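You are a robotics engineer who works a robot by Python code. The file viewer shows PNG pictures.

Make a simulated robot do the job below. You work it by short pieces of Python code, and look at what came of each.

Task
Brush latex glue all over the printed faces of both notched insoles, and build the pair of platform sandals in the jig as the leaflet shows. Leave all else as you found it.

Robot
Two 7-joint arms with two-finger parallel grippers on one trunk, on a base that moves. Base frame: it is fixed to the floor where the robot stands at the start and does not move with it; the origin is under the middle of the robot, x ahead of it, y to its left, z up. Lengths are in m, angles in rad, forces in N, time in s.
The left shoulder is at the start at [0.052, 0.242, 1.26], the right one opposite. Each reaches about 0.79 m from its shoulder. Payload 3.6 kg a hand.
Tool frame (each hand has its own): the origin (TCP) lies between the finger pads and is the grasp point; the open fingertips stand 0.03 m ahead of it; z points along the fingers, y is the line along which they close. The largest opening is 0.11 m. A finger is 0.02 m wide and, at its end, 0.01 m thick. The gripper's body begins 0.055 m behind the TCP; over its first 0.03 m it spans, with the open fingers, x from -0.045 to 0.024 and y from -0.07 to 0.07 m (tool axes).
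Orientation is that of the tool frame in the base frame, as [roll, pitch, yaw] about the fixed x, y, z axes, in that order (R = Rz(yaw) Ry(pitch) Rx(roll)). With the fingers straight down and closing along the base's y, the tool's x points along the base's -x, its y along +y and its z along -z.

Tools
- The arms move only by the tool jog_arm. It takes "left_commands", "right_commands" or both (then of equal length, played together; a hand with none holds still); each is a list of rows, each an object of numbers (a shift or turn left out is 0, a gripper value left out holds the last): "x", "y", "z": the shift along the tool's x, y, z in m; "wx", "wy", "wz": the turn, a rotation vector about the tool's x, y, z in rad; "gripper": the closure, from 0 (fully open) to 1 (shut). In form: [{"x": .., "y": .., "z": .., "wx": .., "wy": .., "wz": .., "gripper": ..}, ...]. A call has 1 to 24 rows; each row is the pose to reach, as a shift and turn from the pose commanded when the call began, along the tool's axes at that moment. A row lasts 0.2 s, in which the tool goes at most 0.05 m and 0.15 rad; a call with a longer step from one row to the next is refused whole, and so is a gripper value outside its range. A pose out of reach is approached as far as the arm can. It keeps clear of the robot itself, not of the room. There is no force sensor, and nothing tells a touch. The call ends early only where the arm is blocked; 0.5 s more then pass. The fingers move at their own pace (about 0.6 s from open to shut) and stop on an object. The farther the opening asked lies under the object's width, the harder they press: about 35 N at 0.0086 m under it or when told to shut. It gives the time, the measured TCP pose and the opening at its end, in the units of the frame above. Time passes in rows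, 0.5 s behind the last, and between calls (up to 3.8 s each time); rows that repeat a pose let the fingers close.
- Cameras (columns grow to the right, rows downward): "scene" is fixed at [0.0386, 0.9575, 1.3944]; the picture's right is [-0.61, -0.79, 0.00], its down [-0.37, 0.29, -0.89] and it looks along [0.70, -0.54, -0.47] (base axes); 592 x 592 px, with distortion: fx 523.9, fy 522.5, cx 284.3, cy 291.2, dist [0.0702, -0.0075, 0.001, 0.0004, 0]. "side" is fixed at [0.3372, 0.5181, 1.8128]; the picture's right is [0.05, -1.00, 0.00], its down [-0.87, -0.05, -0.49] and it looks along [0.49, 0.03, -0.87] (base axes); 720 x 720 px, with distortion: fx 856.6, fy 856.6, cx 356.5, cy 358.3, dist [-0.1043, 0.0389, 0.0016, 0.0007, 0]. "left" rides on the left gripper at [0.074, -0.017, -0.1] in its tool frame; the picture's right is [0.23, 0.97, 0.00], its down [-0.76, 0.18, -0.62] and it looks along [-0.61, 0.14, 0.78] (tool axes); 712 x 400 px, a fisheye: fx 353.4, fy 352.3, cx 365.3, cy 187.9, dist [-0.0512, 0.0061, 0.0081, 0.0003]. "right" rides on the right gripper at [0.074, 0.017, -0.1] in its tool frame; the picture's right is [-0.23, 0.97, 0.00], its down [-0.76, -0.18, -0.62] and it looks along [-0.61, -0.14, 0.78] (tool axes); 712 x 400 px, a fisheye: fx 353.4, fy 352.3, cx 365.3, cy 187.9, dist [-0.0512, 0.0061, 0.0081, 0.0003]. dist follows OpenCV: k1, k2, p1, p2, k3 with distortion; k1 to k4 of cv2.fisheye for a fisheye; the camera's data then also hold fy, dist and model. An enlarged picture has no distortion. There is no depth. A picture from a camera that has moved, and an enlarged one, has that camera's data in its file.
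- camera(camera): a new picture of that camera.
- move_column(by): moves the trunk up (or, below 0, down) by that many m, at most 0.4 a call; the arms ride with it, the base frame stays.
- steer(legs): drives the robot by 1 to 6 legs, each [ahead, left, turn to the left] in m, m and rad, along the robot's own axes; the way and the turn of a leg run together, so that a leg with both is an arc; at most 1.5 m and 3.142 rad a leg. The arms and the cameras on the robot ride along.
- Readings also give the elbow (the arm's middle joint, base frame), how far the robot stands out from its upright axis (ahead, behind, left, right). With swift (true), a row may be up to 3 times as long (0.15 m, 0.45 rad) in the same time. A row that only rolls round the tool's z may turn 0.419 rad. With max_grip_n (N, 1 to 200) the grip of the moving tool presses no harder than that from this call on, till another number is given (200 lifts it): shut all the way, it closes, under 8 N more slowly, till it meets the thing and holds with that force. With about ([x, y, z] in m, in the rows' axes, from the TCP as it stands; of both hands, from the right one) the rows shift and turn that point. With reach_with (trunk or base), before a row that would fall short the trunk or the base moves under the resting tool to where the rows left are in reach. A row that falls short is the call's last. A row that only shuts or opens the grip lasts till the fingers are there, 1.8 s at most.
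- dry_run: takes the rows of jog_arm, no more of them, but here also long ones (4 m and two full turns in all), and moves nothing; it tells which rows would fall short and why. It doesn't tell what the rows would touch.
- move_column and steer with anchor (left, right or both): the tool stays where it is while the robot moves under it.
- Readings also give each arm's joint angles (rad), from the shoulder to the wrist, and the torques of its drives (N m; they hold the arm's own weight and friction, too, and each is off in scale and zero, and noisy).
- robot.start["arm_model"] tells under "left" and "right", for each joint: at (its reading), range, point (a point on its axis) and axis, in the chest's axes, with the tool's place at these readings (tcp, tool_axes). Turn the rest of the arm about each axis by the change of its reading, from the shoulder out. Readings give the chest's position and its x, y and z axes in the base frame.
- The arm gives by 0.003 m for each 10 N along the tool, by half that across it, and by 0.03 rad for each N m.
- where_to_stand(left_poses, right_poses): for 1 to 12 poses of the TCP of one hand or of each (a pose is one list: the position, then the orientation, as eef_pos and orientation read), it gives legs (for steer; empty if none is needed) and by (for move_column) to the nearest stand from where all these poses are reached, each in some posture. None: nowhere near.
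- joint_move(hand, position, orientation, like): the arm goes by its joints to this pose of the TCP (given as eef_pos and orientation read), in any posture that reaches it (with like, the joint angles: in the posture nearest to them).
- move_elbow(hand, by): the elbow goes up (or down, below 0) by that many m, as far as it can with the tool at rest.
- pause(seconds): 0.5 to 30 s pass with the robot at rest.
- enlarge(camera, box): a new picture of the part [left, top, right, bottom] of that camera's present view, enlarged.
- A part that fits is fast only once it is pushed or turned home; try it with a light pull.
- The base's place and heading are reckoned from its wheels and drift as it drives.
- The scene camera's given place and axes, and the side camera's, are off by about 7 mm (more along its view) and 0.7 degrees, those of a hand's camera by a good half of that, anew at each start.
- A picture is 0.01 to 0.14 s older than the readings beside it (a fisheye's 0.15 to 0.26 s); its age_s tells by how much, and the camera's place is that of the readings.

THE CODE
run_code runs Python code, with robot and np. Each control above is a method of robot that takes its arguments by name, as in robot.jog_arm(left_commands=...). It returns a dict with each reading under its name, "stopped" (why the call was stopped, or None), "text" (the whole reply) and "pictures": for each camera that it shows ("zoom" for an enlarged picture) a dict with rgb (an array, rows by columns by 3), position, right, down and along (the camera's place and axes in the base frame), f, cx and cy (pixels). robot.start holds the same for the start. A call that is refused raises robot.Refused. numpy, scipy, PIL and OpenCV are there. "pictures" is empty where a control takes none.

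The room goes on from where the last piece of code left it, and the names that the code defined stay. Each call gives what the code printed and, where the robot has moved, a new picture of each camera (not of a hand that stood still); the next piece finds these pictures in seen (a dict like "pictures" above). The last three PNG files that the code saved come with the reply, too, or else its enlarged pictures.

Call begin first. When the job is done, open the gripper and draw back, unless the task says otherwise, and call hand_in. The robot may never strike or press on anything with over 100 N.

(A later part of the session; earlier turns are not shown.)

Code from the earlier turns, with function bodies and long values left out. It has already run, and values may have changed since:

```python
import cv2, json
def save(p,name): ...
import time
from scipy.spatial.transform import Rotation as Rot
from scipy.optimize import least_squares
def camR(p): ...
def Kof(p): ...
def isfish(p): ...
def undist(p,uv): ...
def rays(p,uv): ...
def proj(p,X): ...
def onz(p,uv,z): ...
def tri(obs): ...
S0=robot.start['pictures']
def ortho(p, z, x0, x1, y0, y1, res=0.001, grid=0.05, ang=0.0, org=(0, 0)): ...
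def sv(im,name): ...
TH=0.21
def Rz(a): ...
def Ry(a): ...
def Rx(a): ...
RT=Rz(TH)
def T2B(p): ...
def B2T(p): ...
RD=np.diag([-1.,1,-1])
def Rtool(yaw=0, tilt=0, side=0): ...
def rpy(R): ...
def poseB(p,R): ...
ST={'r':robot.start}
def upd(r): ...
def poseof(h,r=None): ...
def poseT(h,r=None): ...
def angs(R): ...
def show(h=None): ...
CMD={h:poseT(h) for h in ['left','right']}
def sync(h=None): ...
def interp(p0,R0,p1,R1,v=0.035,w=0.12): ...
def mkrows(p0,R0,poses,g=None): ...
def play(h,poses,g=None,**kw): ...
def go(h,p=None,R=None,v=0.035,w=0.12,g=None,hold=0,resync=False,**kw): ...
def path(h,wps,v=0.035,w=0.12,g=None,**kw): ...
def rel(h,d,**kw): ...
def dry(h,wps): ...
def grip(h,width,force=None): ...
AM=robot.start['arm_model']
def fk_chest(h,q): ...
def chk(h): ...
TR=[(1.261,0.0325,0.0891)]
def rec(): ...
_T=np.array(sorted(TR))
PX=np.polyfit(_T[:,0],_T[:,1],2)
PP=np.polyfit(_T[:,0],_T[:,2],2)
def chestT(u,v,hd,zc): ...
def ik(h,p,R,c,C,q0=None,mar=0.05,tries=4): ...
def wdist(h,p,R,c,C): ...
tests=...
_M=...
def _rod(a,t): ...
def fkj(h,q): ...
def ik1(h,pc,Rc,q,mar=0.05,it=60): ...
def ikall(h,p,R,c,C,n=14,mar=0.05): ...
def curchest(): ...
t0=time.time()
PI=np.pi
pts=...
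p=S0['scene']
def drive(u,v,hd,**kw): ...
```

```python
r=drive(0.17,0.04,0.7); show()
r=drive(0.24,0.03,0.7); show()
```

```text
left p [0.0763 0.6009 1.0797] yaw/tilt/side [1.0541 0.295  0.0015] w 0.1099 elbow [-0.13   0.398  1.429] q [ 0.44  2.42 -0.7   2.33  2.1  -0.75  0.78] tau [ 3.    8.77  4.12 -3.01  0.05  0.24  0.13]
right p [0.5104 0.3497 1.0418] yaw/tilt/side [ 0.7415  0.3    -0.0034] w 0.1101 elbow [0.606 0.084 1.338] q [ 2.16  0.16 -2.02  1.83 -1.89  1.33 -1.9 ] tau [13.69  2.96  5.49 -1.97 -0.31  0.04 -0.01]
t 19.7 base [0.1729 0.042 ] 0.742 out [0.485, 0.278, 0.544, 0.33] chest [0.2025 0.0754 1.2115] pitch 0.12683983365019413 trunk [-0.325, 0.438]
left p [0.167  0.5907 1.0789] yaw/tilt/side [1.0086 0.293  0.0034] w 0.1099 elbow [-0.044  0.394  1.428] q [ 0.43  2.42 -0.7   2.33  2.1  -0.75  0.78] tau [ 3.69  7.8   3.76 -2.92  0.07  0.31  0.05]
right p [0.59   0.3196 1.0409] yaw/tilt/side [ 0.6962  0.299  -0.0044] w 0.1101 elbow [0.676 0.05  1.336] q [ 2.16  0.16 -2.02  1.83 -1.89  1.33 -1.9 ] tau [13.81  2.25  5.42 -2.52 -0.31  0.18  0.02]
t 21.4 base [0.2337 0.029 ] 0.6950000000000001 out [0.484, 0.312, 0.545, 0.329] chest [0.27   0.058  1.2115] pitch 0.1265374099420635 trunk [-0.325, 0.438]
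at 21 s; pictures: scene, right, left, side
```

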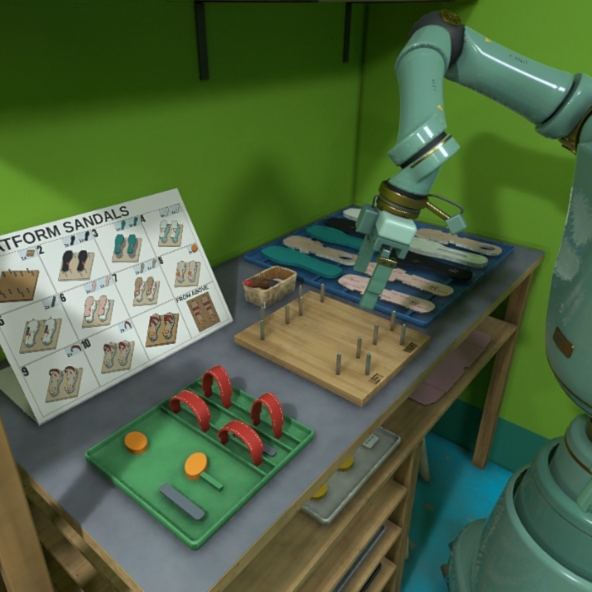

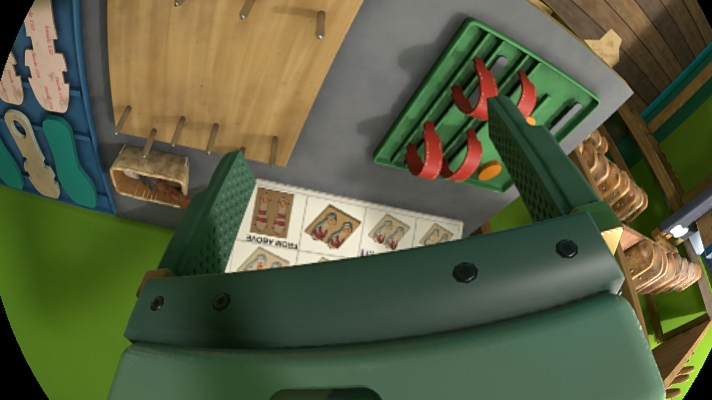

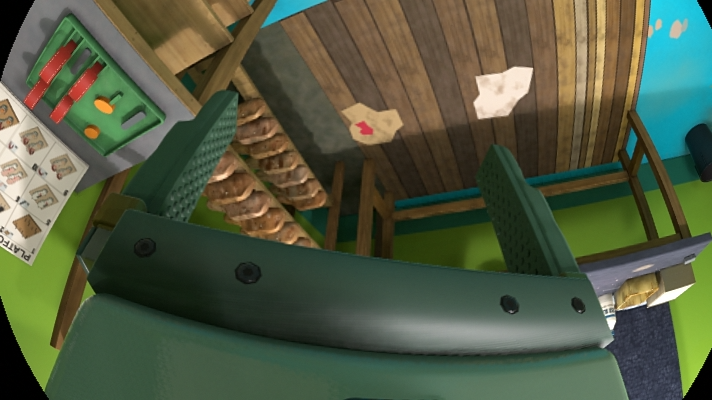

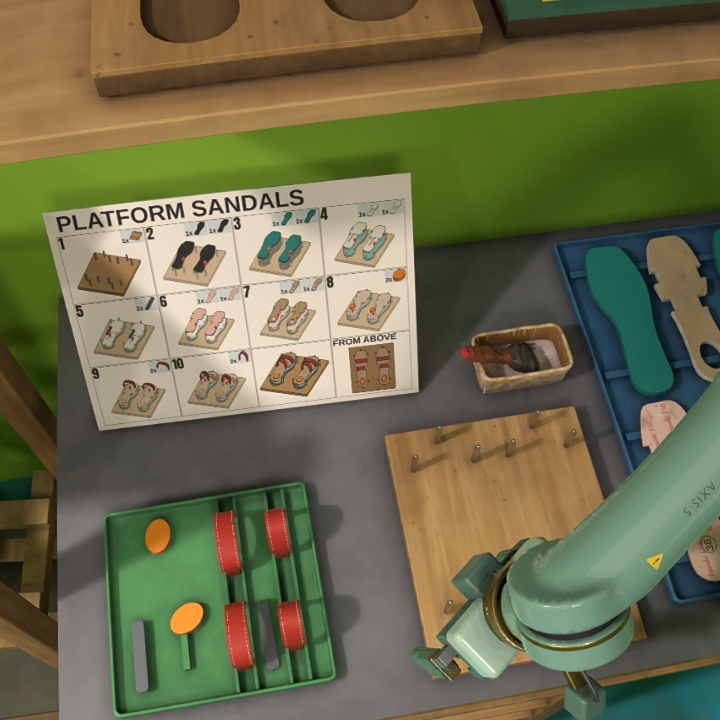

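```python
def Rt(yaw=0,tu=0,tv=0):
    # yaw about vertical, then lean so that the fingers point toward +u (tu) and +v (tv)
    return Rx(tv)@Ry(-tu)@Rz(yaw)@RD
r=upd(robot.move_elbow(hand='right',by=-0.12)); show('right')
go('right',[0.66,0.22,1.04],Rt(-0.6,0,0)); show('right')
r=robot.camera(camera='right'); p=r['pictures']['right']
zz=robot.enlarge(camera='right',box=[230,0,500,270])['pictures']['zoom']
print({a:(b if a!='rgb' else b.shape) for a,b in zz.items()}); print({a:(b if a!='rgb' else b.shape) for a,b in p.items()})
save(zz,'a.png')
zz2=robot.enlarge(camera='right',box=[100,0,612,270])['pictures']['zoom']
print({a:(b if a!='rgb' else b.shape) for a,b in zz2.items()}); save(zz2,'b.png')
print(poseof('right'))
```

```text
right p [0.5909 0.3193 1.0431] yaw/tilt/side [ 0.6945  0.298  -0.0034] w 0.1101 elbow [0.712 0.046 1.227] q [ 1.74  0.26 -1.58  1.83 -2.44  1.91 -2.18] tau [14.72  0.53  6.28  0.16 -0.22 -0.04  0.05]
right p [0.6614 0.2182 1.0407] yaw/tilt/side [-0.6016  0.001   0.0006] w 0.1101 elbow [ 0.747 -0.055  1.181] q [ 1.55  0.59 -1.33  1.88 -2.41  2.2  -1.34] tau [13.88  0.6   6.34  0.9  -0.06  0.1   0.01]
{'position': array([0.5408, 0.3957, 1.1414]), 'right': array([0.5815, 0.8136, 0.001 ]), 'down': array([ 0.6355, -0.4551,  0.6238]), 'along': array([ 0.5079, -0.3621, -0.7816]), 'f': 771.8, 'cx': 356.8, 'cy': 506.9, 'age_s': 0.182, 'rgb': (712, 712, 3)}
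{'position': array([0.5408, 0.3957, 1.1414]), 'right': array([0.5815, 0.8136, 0.001 ]), 'down': array([ 0.6355, -0.4551,  0.6238]), 'along': array([ 0.5079, -0.3621, -0.7816]), 'f': 353.4, 'cx': 365.3, 'cy': 187.9, 'fy': 352.3, 'dist': array([-0.0512,  0.0061,  0.0081,  0.0003]), 'model': 'fisheye', 'age_s': 0.182, 'rgb': (400, 712, 3)}
{'position': array([0.5408, 0.3957, 1.1414]), 'right': array([0.5815, 0.8136, 0.001 ]), 'down': array([ 0.6355, -0.4551,  0.6238]), 'along': array([ 0.5079, -0.3621, -0.7816]), 'f': 328.0, 'cx': 377.4, 'cy': 438.9, 'age_s': 0.182, 'rgb': (712, 712, 3)}
(array([0.6014, 0.3513, 1.0407]), array([[-0.9243,  0.3817,  0.0012],
       [ 0.3817,  0.9243,  0.0002],
       [-0.001 ,  0.0006, -1.    ]]))
at 25 s; pictures: scene, right, side, a.png, b.png
```

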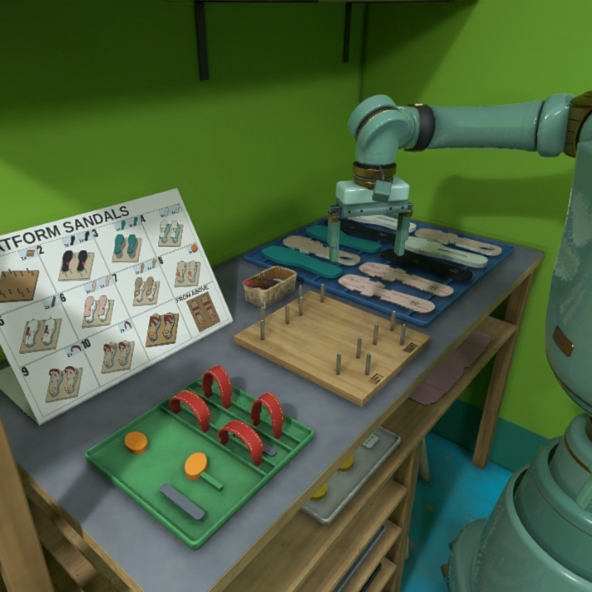

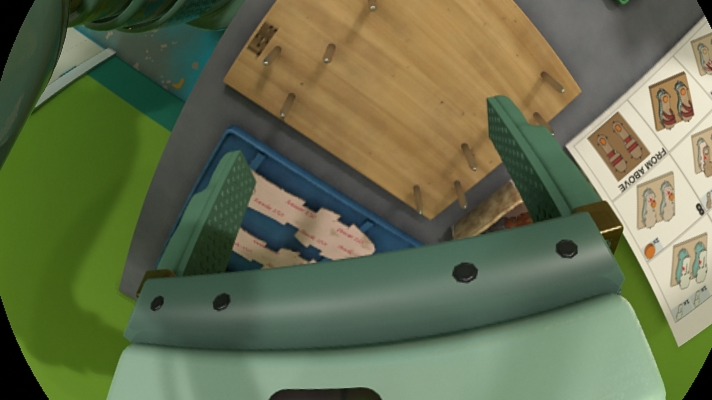

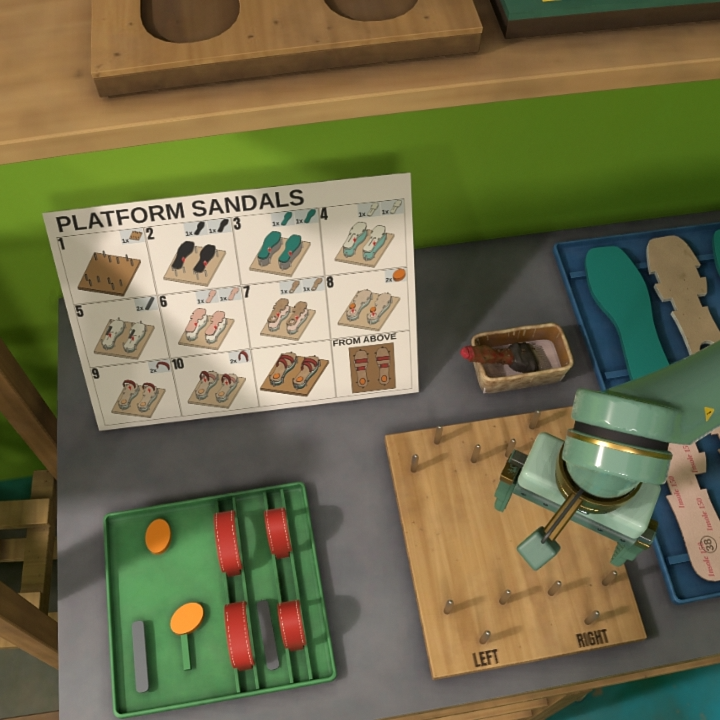

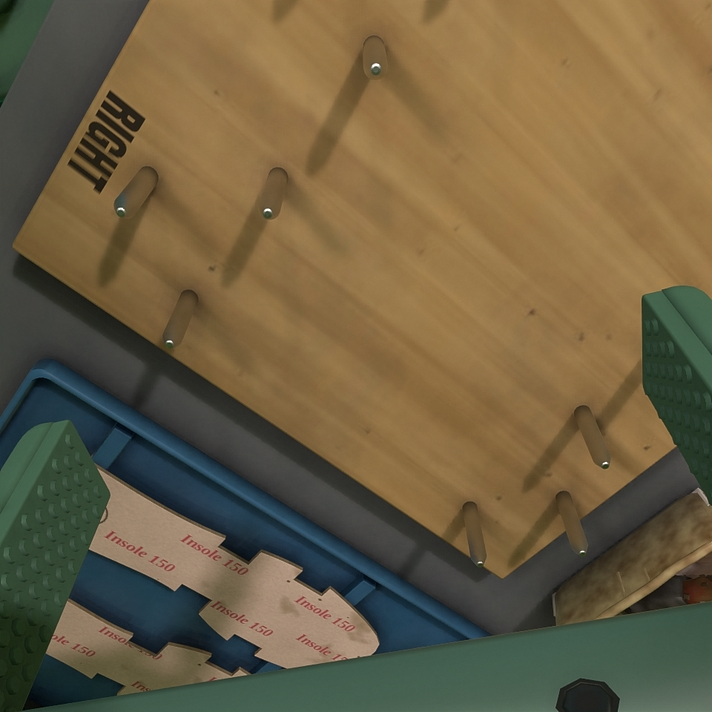

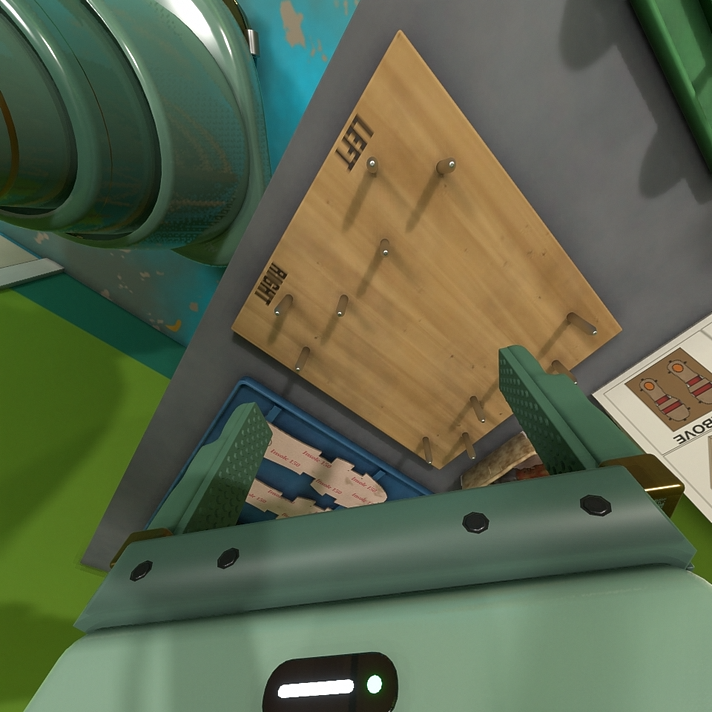

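```python
import pickle
def snap(cam,box=None):
    p=robot.enlarge(camera=cam,box=[int(b) for b in box])['pictures']['zoom'] if box is not None else robot.camera(camera=cam)['pictures'][cam]
    p=dict(p); p['cam']=cam
    if cam in('left','right'): p['tool']=poseT(cam)
    return p
VIEWS=[]
def view(h,boxes=([230,0,500,270],)):
    upd(robot.pause(seconds=0.5))
    v=[snap(h,b) for b in boxes]; VIEWS.append(v); return v
B1=[225,-40,525,260]
try:
    view('right',[B1])
except Exception as e:
    print(e); B1=[225,0,525,250]; view('right',[B1])
for p_,R_ in [([0.66,0.20,1.08],Rt(0.0,-0.15,0)),([0.68,0.10,1.0],Rt(0.3,0,0)),([0.70,0.26,1.04],Rt(-1.2,0,0)),([0.72,0.20,1.0],Rt(-1.57,0,0.25)),([0.76,0.22,1.06],Rt(-2.3,0.15,0.1)),([0.78,0.20,1.04],Rt(-PI+0.001,0.0,0)),([0.76,0.12,1.04],Rt(-PI+0.001,0.35,0))]:
    go('right',p_,R_); view('right',[B1]); show('right')
def tile(ims,n=3,s=None):
    if s: ims=[cv2.resize(i,(int(i.shape[1]*s),int(i.shape[0]*s)),interpolation=cv2.INTER_AREA) for i in ims]
    h=max(i.shape[0] for i in ims); w=max(i.shape[1] for i in ims)
    out=np.zeros((h*int(np.ceil(len(ims)/n)),w*n,3),np.uint8)
    for k,i in enumerate(ims): out[k//n*h:k//n*h+i.shape[0],k%n*w:k%n*w+i.shape[1]]=i
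    return out
sv(tile([v[0]['rgb'] for v in VIEWS],4,0.5),'a.png')
```

```text
-40 is not a number from 0 to 400
right p [0.6621 0.1993 1.0811] yaw/tilt/side [-0.0055 -0.153   0.0006] w 0.1101 elbow [ 0.751 -0.079  1.207] q [ 1.65  0.67 -1.32  1.86 -2.15  2.16 -1.97] tau [13.69  0.49  6.29  0.49  0.11  0.23  0.  ]
right p [0.6808 0.0991 1.0031] yaw/tilt/side [ 0.2976 -0.      0.0016] w 0.1101 elbow [ 0.744 -0.183  1.176] q [ 1.51  1.   -1.42  2.21 -2.31  1.99 -2.2 ] tau [10.83  1.4   5.82  0.78 -0.04  0.2  -0.03]
right p [0.7011 0.2595 1.0401] yaw/tilt/side [-1.2006 -0.003  -0.0006] w 0.1101 elbow [ 0.739 -0.023  1.172] q [ 1.55  0.48 -1.29  1.62 -2.49  2.23 -0.93] tau [15.37  0.88  6.62  1.38 -0.02  0.14 -0.06]
right p [0.7228 0.2002 1.002 ] yaw/tilt/side [-1.5707 -0.25    0.0006] w 0.1101 elbow [ 0.738 -0.125  1.107] q [ 1.2   0.77 -1.01  1.94 -2.54  1.99 -0.51] tau [13.55  2.07  6.    1.91 -0.12  0.02 -0.04]
right p [0.7617 0.2188 1.0614] yaw/tilt/side [-2.3087 -0.1771  0.04  ] w 0.1101 elbow [ 0.749 -0.081  1.184] q [ 1.57  0.68 -1.27  1.74 -2.54  2.14  0.13] tau [14.32  1.36  6.56  0.8  -0.22  0.01 -0.06]
right p [0.7815 0.199  1.0394] yaw/tilt/side [-3.1396  0.002  -0.0056] w 0.1101 elbow [ 0.749 -0.086  1.177] q [ 1.52  0.68 -1.25  1.58 -2.49  2.22  0.77] tau [15.58  0.97  6.41  1.47 -0.05  0.17 -0.04]
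right p [0.7613 0.1201 1.0406] yaw/tilt/side [-3.1357 -0.345  -0.0024] w 0.1101 elbow [ 0.748 -0.163  1.196] q [ 1.61  0.95 -1.43  2.11 -2.67  2.17  1.06] tau [12.02  0.62  6.38  0.16 -0.34  0.09 -0.05]
at 42 s; pictures: scene, right, side, a.png
```

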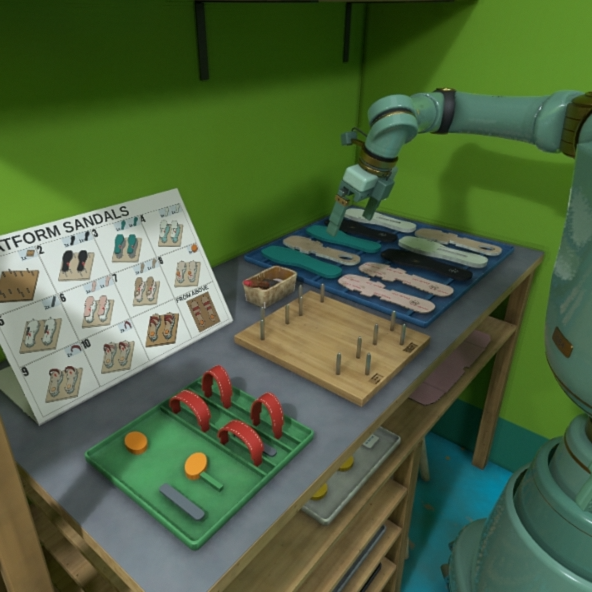

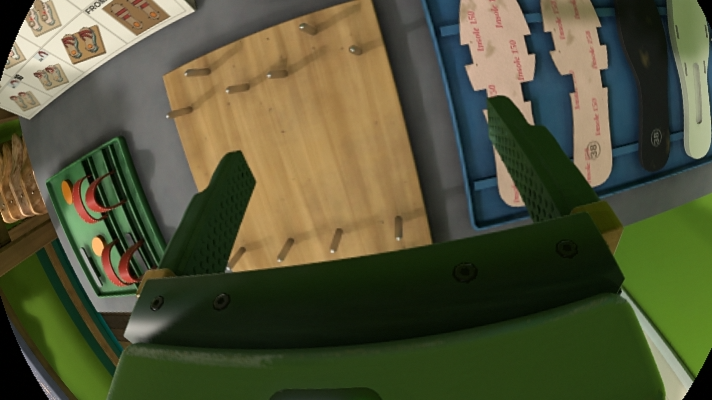

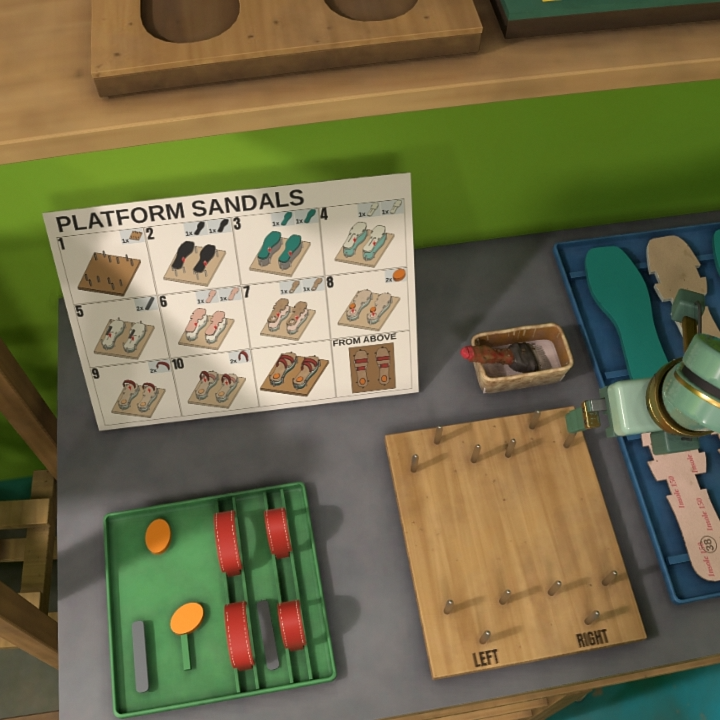

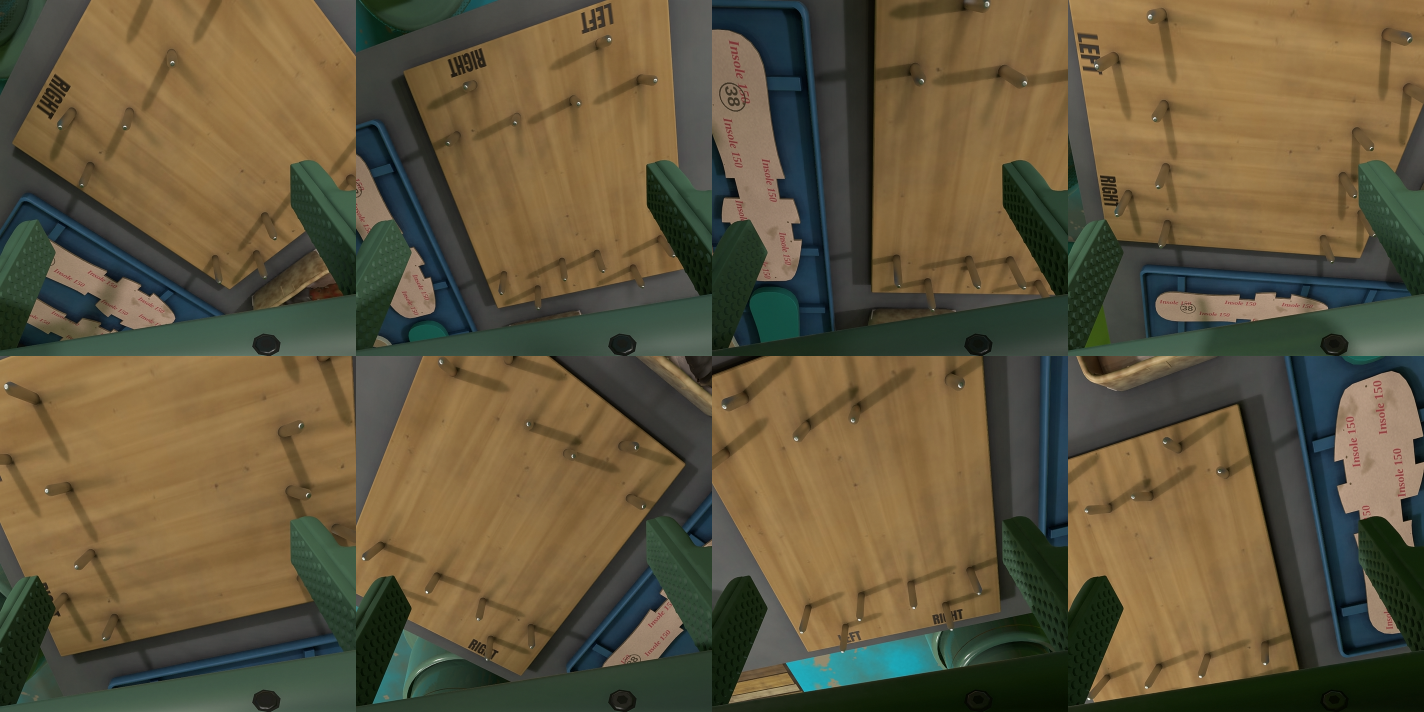

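```python
CAL={k:np.zeros(6) for k in ['left','right','scene','side']}   # rotvec, shift in camera axes
def TC(p,cal=None,extra=None):
    # picture with its camera pose in the bench frame, corrected
    c=CAL[p['cam']] if cal is None else cal
    R=RT.T@camR(p); U,_,V=np.linalg.svd(R); R=U@V; t=B2T(p['position'])
    t=t+R@c[3:]; R=R@Rot.from_rotvec(c[:3]).as_matrix()
    e=p.get('fix') if extra is None else extra
    if e is not None: t=t+e[3:]; R=Rot.from_rotvec(e[:3]).as_matrix()@R
    q=dict(p); q['position']=t; q['right'],q['down'],q['along']=R.T; return q
FIX={'side':[snap('side',[380,400,660,680])],'scene':[snap('scene',[230,250,440,420])]}
ZB=0.843
def orth(p,z,u0,u1,v0,v1,res=0.0004,grid=0): return ortho(TC(p),z,u0,u1,v0,v1,res,grid)
ALL=[v[0] for v in VIEWS]+FIX['side']+FIX['scene']
ims=[orth(p,ZB,0.55,0.89,0.07,0.36,0.001,0.05) for p in ALL]
sv(tile(ims,5),'a.png')
def enh(im,s=8):
    g=np.log(im.astype(np.float32).mean(2)+5); return cv2.GaussianBlur(g,(0,0),1.0)-cv2.GaussianBlur(g,(0,0),s)
ims=[np.clip(128+enh(orth(p,ZB,0.56,0.88,0.08,0.35))*1200,0,255).astype(np.uint8) for p in [ALL[5],ALL[3]]]
sv(np.hstack(ims),'b.png')
```

```text
at 42 s; pictures: a.png, b.png
```

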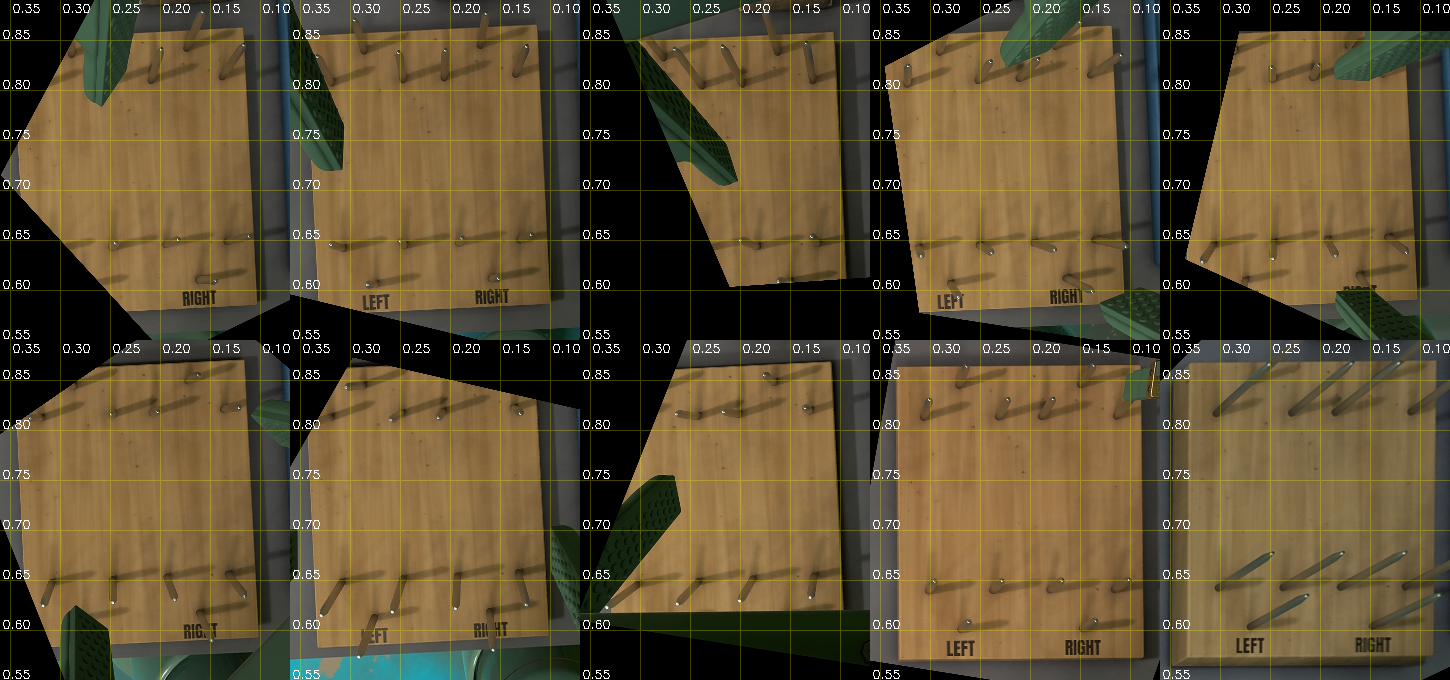

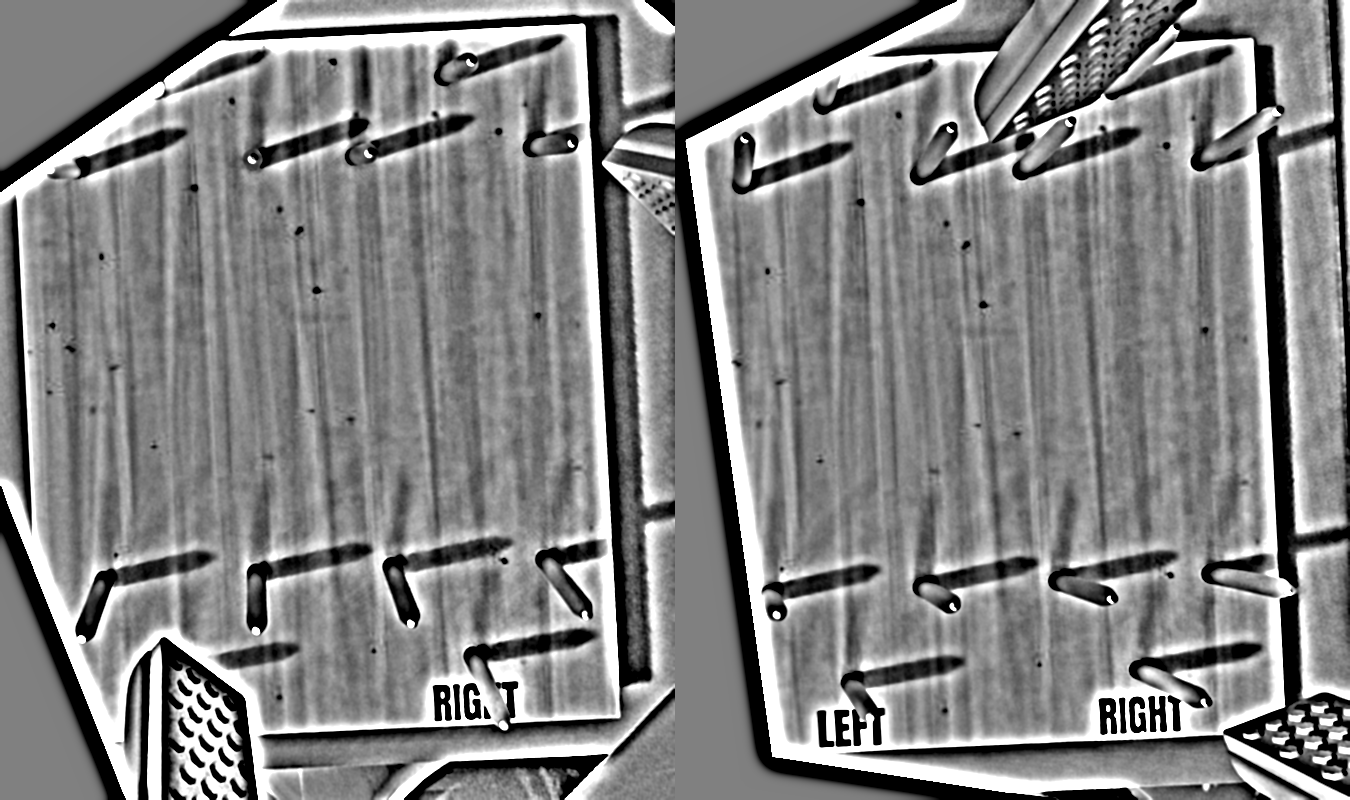

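```python
RES=0.0004; U0,U1,V0,V1=0.55,0.89,0.07,0.36
def px2T(px,z,u1=U1,v1=V1,res=RES): px=np.array(px,float).reshape(-1,2); return np.c_[u1-px[:,1]*res,v1-px[:,0]*res,np.full(len(px),z)]
def T2px(X,u1=U1,v1=V1,res=RES): X=np.array(X,float).reshape(-1,3); return np.c_[(v1-X[:,1])/res,(u1-X[:,0])/res]
def sub(m):
    _,mx,_,(x,y)=cv2.minMaxLoc(m)
    if 0<x<m.shape[1]-1 and 0<y<m.shape[0]-1:
        dx=0.5*(m[y,x-1]-m[y,x+1])/(m[y,x-1]-2*m[y,x]+m[y,x+1]-1e-9); dy=0.5*(m[y-1,x]-m[y+1,x])/(m[y-1,x]-2*m[y,x]+m[y+1,x]-1e-9)
        return mx,x+dx,y+dy
    return -1,x,y
def match(ref,im,pts,h=16,s=30,th=0.6,pred=None):
    out={}
    P=s+h+2; imp=cv2.copyMakeBorder(im,P,P,P,P,cv2.BORDER_CONSTANT,value=0)
    for k,(x,y) in enumerate(pts):
        x,y=int(x),int(y)
        if min(x,y)<h or y+h>=ref.shape[0] or x+h>=ref.shape[1]: continue
        t=ref[y-h:y+h+1,x-h:x+h+1]; X,Y=(x,y) if pred is None else np.round(pred[k]).astype(int)
        if X<0 or Y<0 or X>=im.shape[1] or Y>=im.shape[0]: continue
        w=imp[Y+P-h-s:Y+P+h+s+1,X+P-h-s:X+P+h+s+1]
        c,a,b=sub(cv2.matchTemplate(w,t,cv2.TM_CCOEFF_NORMED))
        if c>th: out[k]=(X-s+a,Y-s+b,c)
    return out
def E(p,z): return np.clip(enh(orth(p,z,U0,U1,V0,V1)),-0.15,0.15)
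kn=np.array([(333,62),(232,101),(499,131),(194,187),(280,210),(300,230),(317,290),(538,315),(102,257),(52,325),(70,348),(154,447),(350,419),(504,561),(374,651),(280,697),(114,367),(310,411),(268,457),(93,410),(445,703),(465,702)])+25
ref=E(ALL[5],ZB)
OBS=[]
for i,p in enumerate(ALL):
    im=E(p,ZB); m=match(ref,im,kn,22,60,0.45)
    a=np.float32([kn[k] for k in m]); b=np.float32([m[k][:2] for k in m])
    A,inl=cv2.estimateAffine2D(a,b,ransacReprojThreshold=3)
    pred=kn@A[:,:2].T+A[:,2]; m=match(ref,im,kn,14,5,0.6,pred)
    print(i,int(inl.sum()),len(m))
    for k in m: OBS.append((i,k,proj(TC(p),px2T(m[k][:2],ZB))[0]))
def BA(ALL,OBS,X0,sp=0.0005,sa=0.0012,plane=True,pri=None):
    nv=len(ALL); cams=sorted(set(p['cam'] for p in ALL)); N=len(X0)
    by=[[o for o in OBS if o[0]==i] for i in range(nv)]
    def unpack(x): return {c:x[6*j:6*j+6] for j,c in enumerate(cams)},x[6*len(cams):6*(len(cams)+nv)].reshape(-1,6),x[6*(len(cams)+nv):].reshape(-1,3)
    def f(x):
        cal,ex,X=unpack(x); r=[]
        for i,p in enumerate(ALL):
            if by[i]: r.append(((proj(TC(p,cal[p['cam']],ex[i]),X[[o[1] for o in by[i]]])-np.array([o[2] for o in by[i]]))/0.5).ravel())
            r.append(ex[i]/([sa]*3+[sp]*3) if p['cam'] in('left','right') else ex[i]/1e-5)
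        for c in cams: r.append(cal[c]/([0.006]*3+[0.003]*3 if c in('left','right') else [0.05]*3+[0.05]*3))
        if plane: r.append((X[:,2]-X[:,2].mean())/0.0002)
        return np.concatenate(r)
    x0=np.r_[np.concatenate([CAL[c] for c in cams]),np.zeros(6*nv),X0.ravel()]
    o=least_squares(f,x0,loss='soft_l1',f_scale=2,x_scale=0.001,max_nfev=40)
    J=o.jac; sd=np.sqrt(np.diag(np.linalg.pinv(J.T@J)))
    return unpack(o.x),unpack(sd),o
(cal,ex,X),(sdc,_,sdX),o=BA(ALL,OBS,px2T(kn,ZB))
print(o.cost,len(o.fun),np.median(np.abs(o.fun)))
for c in cal: print(c,cal[c],sdc[c])
print(ex*1000); print(X[:4],sdX[:2])
```

```text
0 19 19
1 16 17
2 5 6
3 18 20
4 13 13
5 22 22
6 18 20
7 11 12
8 22 22
9 20 21
32.12903056330531 444 0.13538953230696205
right [ 0.0062 -0.0048  0.0067  0.0018 -0.0002 -0.0022] [0.0012 0.0027 0.004  0.0007 0.001  0.0019]
scene [-0.0104 -0.0335 -0.0198  0.02    0.0122 -0.014 ] [0.0018 0.0045 0.0025 0.0047 0.0025 0.0055]
side [ 0.0027 -0.0158 -0.0289 -0.0069  0.0133  0.005 ] [0.0028 0.004  0.0043 0.004  0.0033 0.0051]
[[-0.5854  0.381  -2.0144 -0.3606 -0.2697 -0.408 ]
 [ 0.2896  0.9641  0.2153 -0.6256  0.105   0.5653]
 [ 0.6311 -1.1562 -0.0093  0.9002  0.4633  0.1229]
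 [ 0.3958  0.0743  1.3883  0.2153 -0.0469 -0.5759]
 [-0.2639 -0.409   0.7798  0.1414 -0.0768  0.3087]
 [ 0.5029  1.1992 -0.3275 -0.6435  0.2151  0.5393]
 [-1.1358 -0.8269 -0.6843  0.6377 -0.4007 -0.2072]
 [-0.0121  0.039   0.1502 -0.1445  0.0197 -0.3174]
 [-0.     -0.      0.     -0.      0.     -0.    ]
 [ 0.      0.      0.     -0.      0.     -0.    ]]
[[0.8605 0.2153 0.8238]
 [0.8443 0.2585 0.8239]
 [0.8303 0.1449 0.8239]
 [0.8077 0.275  0.8239]] [[0.0008 0.0008 0.002 ]
 [0.0008 0.0008 0.002 ]]
at 42 s; pictures: none, as the robot has not moved
```

```python
CAL['right']=cal['right']; CAL['scene']=cal['scene']; CAL['side']=cal['side']; ZB=0.824; XK=X.copy()
def dryok(h,wps,verbose=True):
    p0,R0=CMD[h]; ps=[]
    pp,RR=p0,R0
    for p,R in wps:
        ps+=interp(pp,RR,np.array(p,float),R,0.3,0.6); pp,RR=np.array(p,float),R
    r=robot.dry_run(**{h+'_commands':mkrows(p0,R0,ps)})
    ST['dry']=r
    if verbose: print(r['text'])
    return r
def lookat(h,target,R,dist):
    # TCP position that puts target near the middle of the free part of the hand picture
    s=1 if h=='right' else -1
    d=np.array([-0.43,-0.13*s,0.89]); d/=np.linalg.norm(d)
    return np.array(target)-R@(np.array([0.074,0.017*s,-0.1])+d*dist)
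L=[(Rt(-PI+.001,0.7,0),0.27,[0.76,0.22,ZB]),(Rt(-PI+.001,0.1,0.6),0.27,[0.74,0.26,ZB]),(Rt(-PI+.001,0.1,-0.6),0.3,[0.74,0.22,ZB]),(Rt(-1.57,0.5,-0.3),0.32,[0.76,0.22,ZB]),(Rt(-1.57,0.0,0.7),0.27,[0.74,0.26,ZB]),(Rt(-0.3,0.4,0.0),0.33,[0.78,0.24,ZB]),(Rt(-0.3,-0.5,0.0),0.25,[0.70,0.22,ZB])]
wps=[(lookat('right',t,R,d),R) for R,d,t in L]
for w in wps: print(w[0])
r=dryok('right',wps[:4]); print({k:v for k,v in r.items() if k not in('text',)})
```

```text
[0.7016 0.2018 0.9592]
[0.7682 0.1634 0.9331]
[0.7784 0.2992 0.9788]
[0.6926 0.3328 0.972 ]
[0.7582 0.2016 0.9592]
[0.6512 0.2851 0.9808]
[0.7347 0.2449 0.9454]
right hand would fall short: row 5, 6 (row 5: the arm is stretched; short by 0.006 m and 0.052 rad; another posture of the arm reaches the last pose; with reach_with the robot looks for a place from which the rows are in reach)
{'stopped': None, 'right hand would fall short': 'row 5, 6 (row 5: the arm is stretched; short by 0.006 m and 0.052 rad; another posture of the arm reaches the last pose; with reach_with the robot looks for a place from which the rows are in reach)', 'pictures': {}}
at 42 s; pictures: scene, side
```

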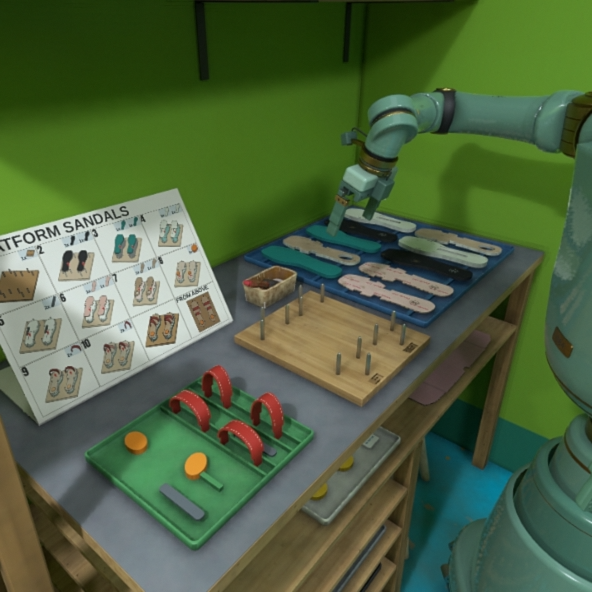

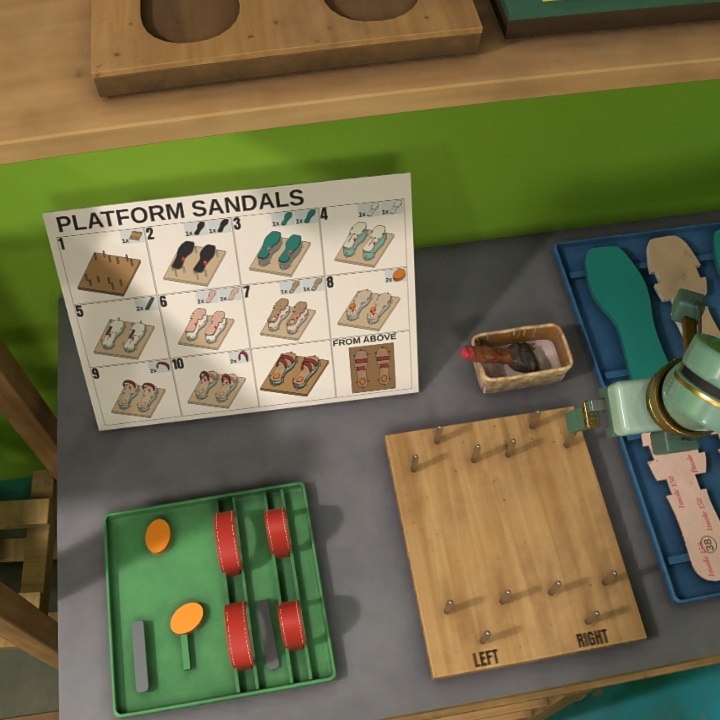

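```python
def feas(h,wps):
    r=dryok(h,wps,False); bad=[k for k in r if 'fall short' in k]
    if bad: print('NOT OK:',r['text'])
    return not bad
def lowest(p,R,w=0.11):
    P=[[x,y,0.03] for x in(-.01,.01) for y in(-w/2-.012,w/2+.012)]+[[x,y,-0.055] for x in(-.045,.024) for y in(-.075,.075)]+[[0.095,y,-0.085] for y in(-.04,.04)]
    return (np.array(P)@R.T+p)[:,2].min()
L=[(Rt(-PI+.001,0.65,0),0.31,[0.80,0.24,ZB]),(Rt(-PI+.001,0.1,0.55),0.33,[0.74,0.28,ZB]),(Rt(-PI+.001,0.25,-0.45),0.31,[0.72,0.18,ZB]),(Rt(-1.57,0.5,-0.2),0.34,[0.78,0.20,ZB]),(Rt(-1.57,0.0,0.65),0.31,[0.74,0.29,ZB]),(Rt(-0.3,0.35,0.0),0.34,[0.80,0.24,ZB]),(Rt(-0.3,-0.4,0.0),0.29,[0.66,0.20,ZB])]
for R,d,t in L:
    p=lookat('right',t,R,d); print(p,lowest(p,R))
    if lowest(p,R)>0.91 and feas('right',[(p,R)]):
        go('right',p,R); view('right',[B1]); show('right')
sv(tile([v[0]['rgb'] for v in VIEWS[8:]],4,0.5),'a.png')
```

```text
[0.7406 0.2166 1.0009] 0.9708780890823947
right p [0.741  0.2178 1.0018] yaw/tilt/side [ 3.1394 -0.648   0.0029] w 0.1101 elbow [ 0.743 -0.033  1.242] q [ 1.86  0.52 -1.93  1.96 -2.74  1.98  1.53] tau [14.09  0.67  6.03 -0.31 -0.53  0.15 -0.04]
[0.7886 0.1531 0.9813] 0.9200013923872353
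right p [0.7905 0.151  0.982 ] yaw/tilt/side [-3.1412 -0.0984 -0.5474] w 0.1101 elbow [ 0.731 -0.231  1.182] q [ 1.52  1.16 -1.57  1.98 -2.09  1.05  1.31] tau [11.07  1.72  6.68  1.24 -0.2  -0.24  0.02]
[0.7341 0.2399 1.0017] 0.9441167826082649
right p [0.7361 0.2401 1.0023] yaw/tilt/side [-3.1394 -0.2526  0.4498] w 0.1101 elbow [0.706 0.044 1.261] q [ 1.9   0.23 -2.03  1.36 -2.18  2.1   0.98] tau [16.23  1.43  5.28 -1.27 -0.23  0.34 -0.01]
[0.7064 0.3093 0.9974] 0.9381674694105018
right p [0.7082 0.3104 0.9978] yaw/tilt/side [-1.4635  0.2292  0.4885] w 0.1101 elbow [0.67  0.085 1.284] q [ 1.97  0.06 -2.14  1.42 -2.13  1.76 -0.16] tau [15.91  2.24  4.91 -2.27 -0.36  0.26  0.  ]
[0.7634 0.2306 1.0009] 0.9708834658362707
right p [0.7632 0.2293 1.0003] yaw/tilt/side [-1.5662 -0.655   0.0021] w 0.1101 elbow [ 0.749 -0.17   1.2  ] q [ 1.67  0.97 -1.72  1.88 -1.92  0.88 -0.16] tau [13.09  0.42  6.9   0.35 -0.07 -0.29  0.  ]
[0.6726 0.2876 0.9942] 0.9559133038670208
right p [0.6722 0.289  0.9951] yaw/tilt/side [-0.2842  0.3329  0.1055] w 0.1101 elbow [0.696 0.041 1.302] q [ 2.04  0.22 -2.12  1.72 -2.04  1.49 -1.11] tau [14.8   1.34  5.34 -1.72 -0.28  0.19  0.  ]
[0.6826 0.235  0.987 ] 0.9478940000475115
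right p [0.683  0.2346 0.9875] yaw/tilt/side [-0.2777 -0.3846 -0.1137] w 0.1101 elbow [ 0.745 -0.046  1.238] q [ 1.83  0.56 -1.92  1.52 -1.48  1.54 -1.78] tau [15.8  -0.13  6.12 -0.35  0.32  0.31 -0.03]
at 62 s; pictures: scene, right, side, a.png
```

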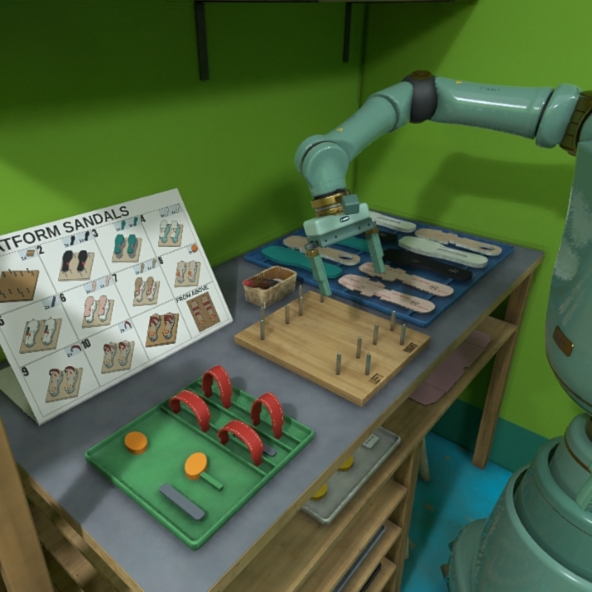

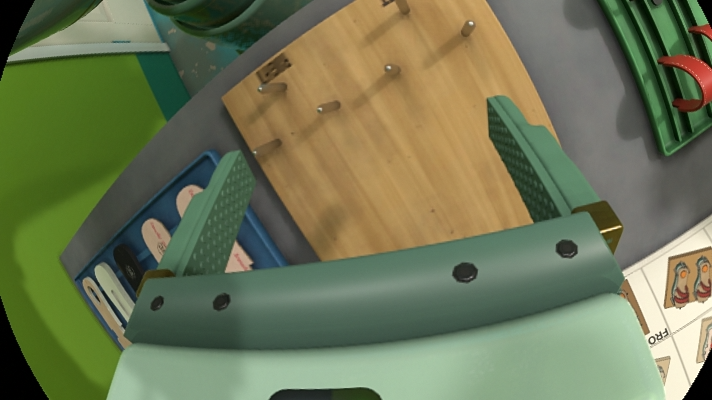

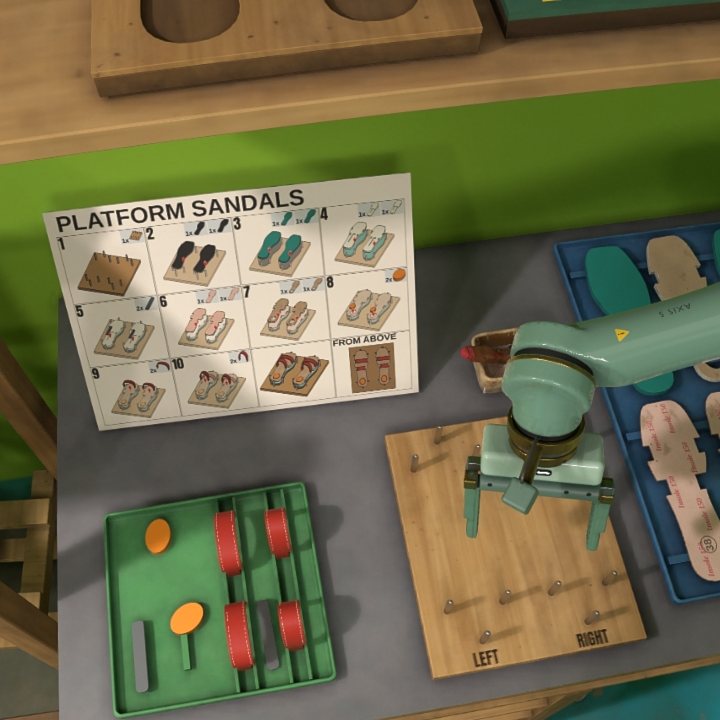

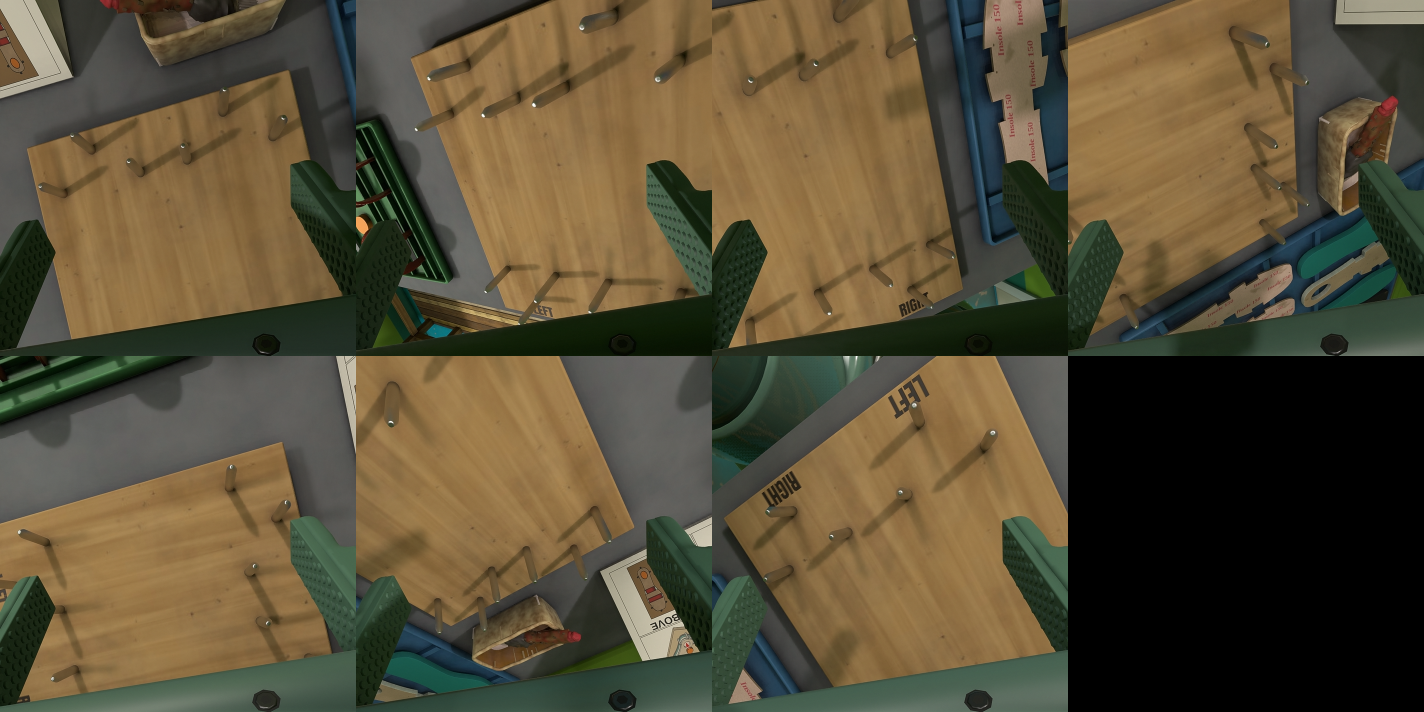

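```python
ALL=[v[0] for v in VIEWS]+FIX['side']+FIX['scene']
ref=E(ALL[5],ZB); kn=np.round(T2px(XK)).astype(int)
OBS=[]
for i,p in enumerate(ALL):
    m=match(ref,E(p,ZB),kn,14,10,0.65)
    if len(m)>=4:
        a=np.float32([kn[k] for k in m]); b=np.float32([m[k][:2] for k in m])
        A,inl=cv2.estimateAffine2D(a,b,ransacReprojThreshold=2)
        m={k:m[k] for k,j in zip(list(m),inl.ravel()) if j}
    print(i,len(m),end='; ')
    for k in m: OBS.append((i,k,proj(TC(p),px2T(m[k][:2],ZB))[0]))
(cal,ex,X),(sdc,_,sdX),o=BA(ALL,OBS,px2T(kn,ZB))
print(o.cost,len(o.fun),np.median(np.abs(o.fun)))
for c in cal: print(c,cal[c],sdc[c])
print(ex*1000); print(X[:4],sdX[:2])
for c in cal: CAL[c]=cal[c]
for p,e in zip(ALL,ex): p['fix']=e
XK=X.copy(); ZB=float(X[:,2].mean())
# pin tips
g0=[(0.606,0.272),(0.645,0.310),(0.647,0.243),(0.817,0.322),(0.848,0.287),(0.820,0.245),(0.612,0.156),(0.650,0.187),(0.654,0.119),(0.823,0.200),(0.855,0.160),(0.828,0.124)]
sv(tile([orth(ALL[i],ZB+0.045,0.55,0.89,0.07,0.36,0.0005,0.05) for i in (1,5)],2),'a.png')
```

```text
0 19; 1 17; 2 7; 3 20; 4 13; 5 22; 6 20; 7 12; 8 16; 9 16; 10 13; 11 17; 12 15; 13 17; 14 12; 15 22; 16 21; 42.49160204896337 700 0.1260621767589496
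right [ 0.0068 -0.003   0.0041  0.0012 -0.0004 -0.0012] [0.0008 0.0012 0.0017 0.0004 0.0004 0.0008]
scene [-0.0106 -0.0359 -0.0214  0.0227  0.0128 -0.0127] [0.0018 0.0024 0.0014 0.0025 0.0019 0.0034]
side [ 0.0026 -0.0171 -0.0318 -0.0057  0.0144  0.0063] [0.0027 0.0033 0.0021 0.0035 0.0029 0.0031]
[[-0.6589  0.239  -2.0105 -0.3912 -0.2475 -0.4325]
 [ 0.1106  0.9372  0.2708 -0.7021  0.0822  0.6234]
 [ 0.937  -1.0324 -0.109   0.9405  0.5908  0.2314]
 [ 0.2008  0.0414  1.3101  0.2246 -0.0868 -0.5834]
 [-0.6605 -0.3268  0.7356  0.2325 -0.2575  0.2652]
 [ 0.0944  1.4761 -0.4153 -0.6593  0.0572  0.5462]
 [-1.4964 -0.8973 -0.7775  0.4578 -0.7197 -0.2117]
 [-0.1682  0.26    0.3234 -0.2391 -0.0565 -0.2582]
 [ 0.4787 -0.8832 -0.7814  0.6373  0.3003 -0.1903]
 [ 0.4548 -1.0087 -0.1724  0.874   0.1838 -0.0184]
 [ 0.2716  0.2544 -0.8262 -0.6589 -0.0499 -0.5371]
 [-0.439   1.1368  0.6971 -0.4846 -0.5843  0.0149]
 [ 0.2159 -0.2961  0.7344  0.1294  0.168   0.0081]
 [-0.1353  0.0873  0.0753 -0.3605 -0.1301 -0.0558]
 [ 0.9535 -0.4791 -0.8548  0.1833  0.7854  0.7134]
 [-0.     -0.      0.     -0.      0.     -0.    ]
 [ 0.      0.      0.     -0.     -0.     -0.    ]]
[[0.859  0.2157 0.8232]
 [0.843  0.2589 0.8232]
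 [0.8292 0.1451 0.8232]
 [0.806  0.2756 0.8232]] [[0.0005 0.0003 0.0007]
 [0.0005 0.0003 0.0007]]
at 62 s; pictures: a.png
```

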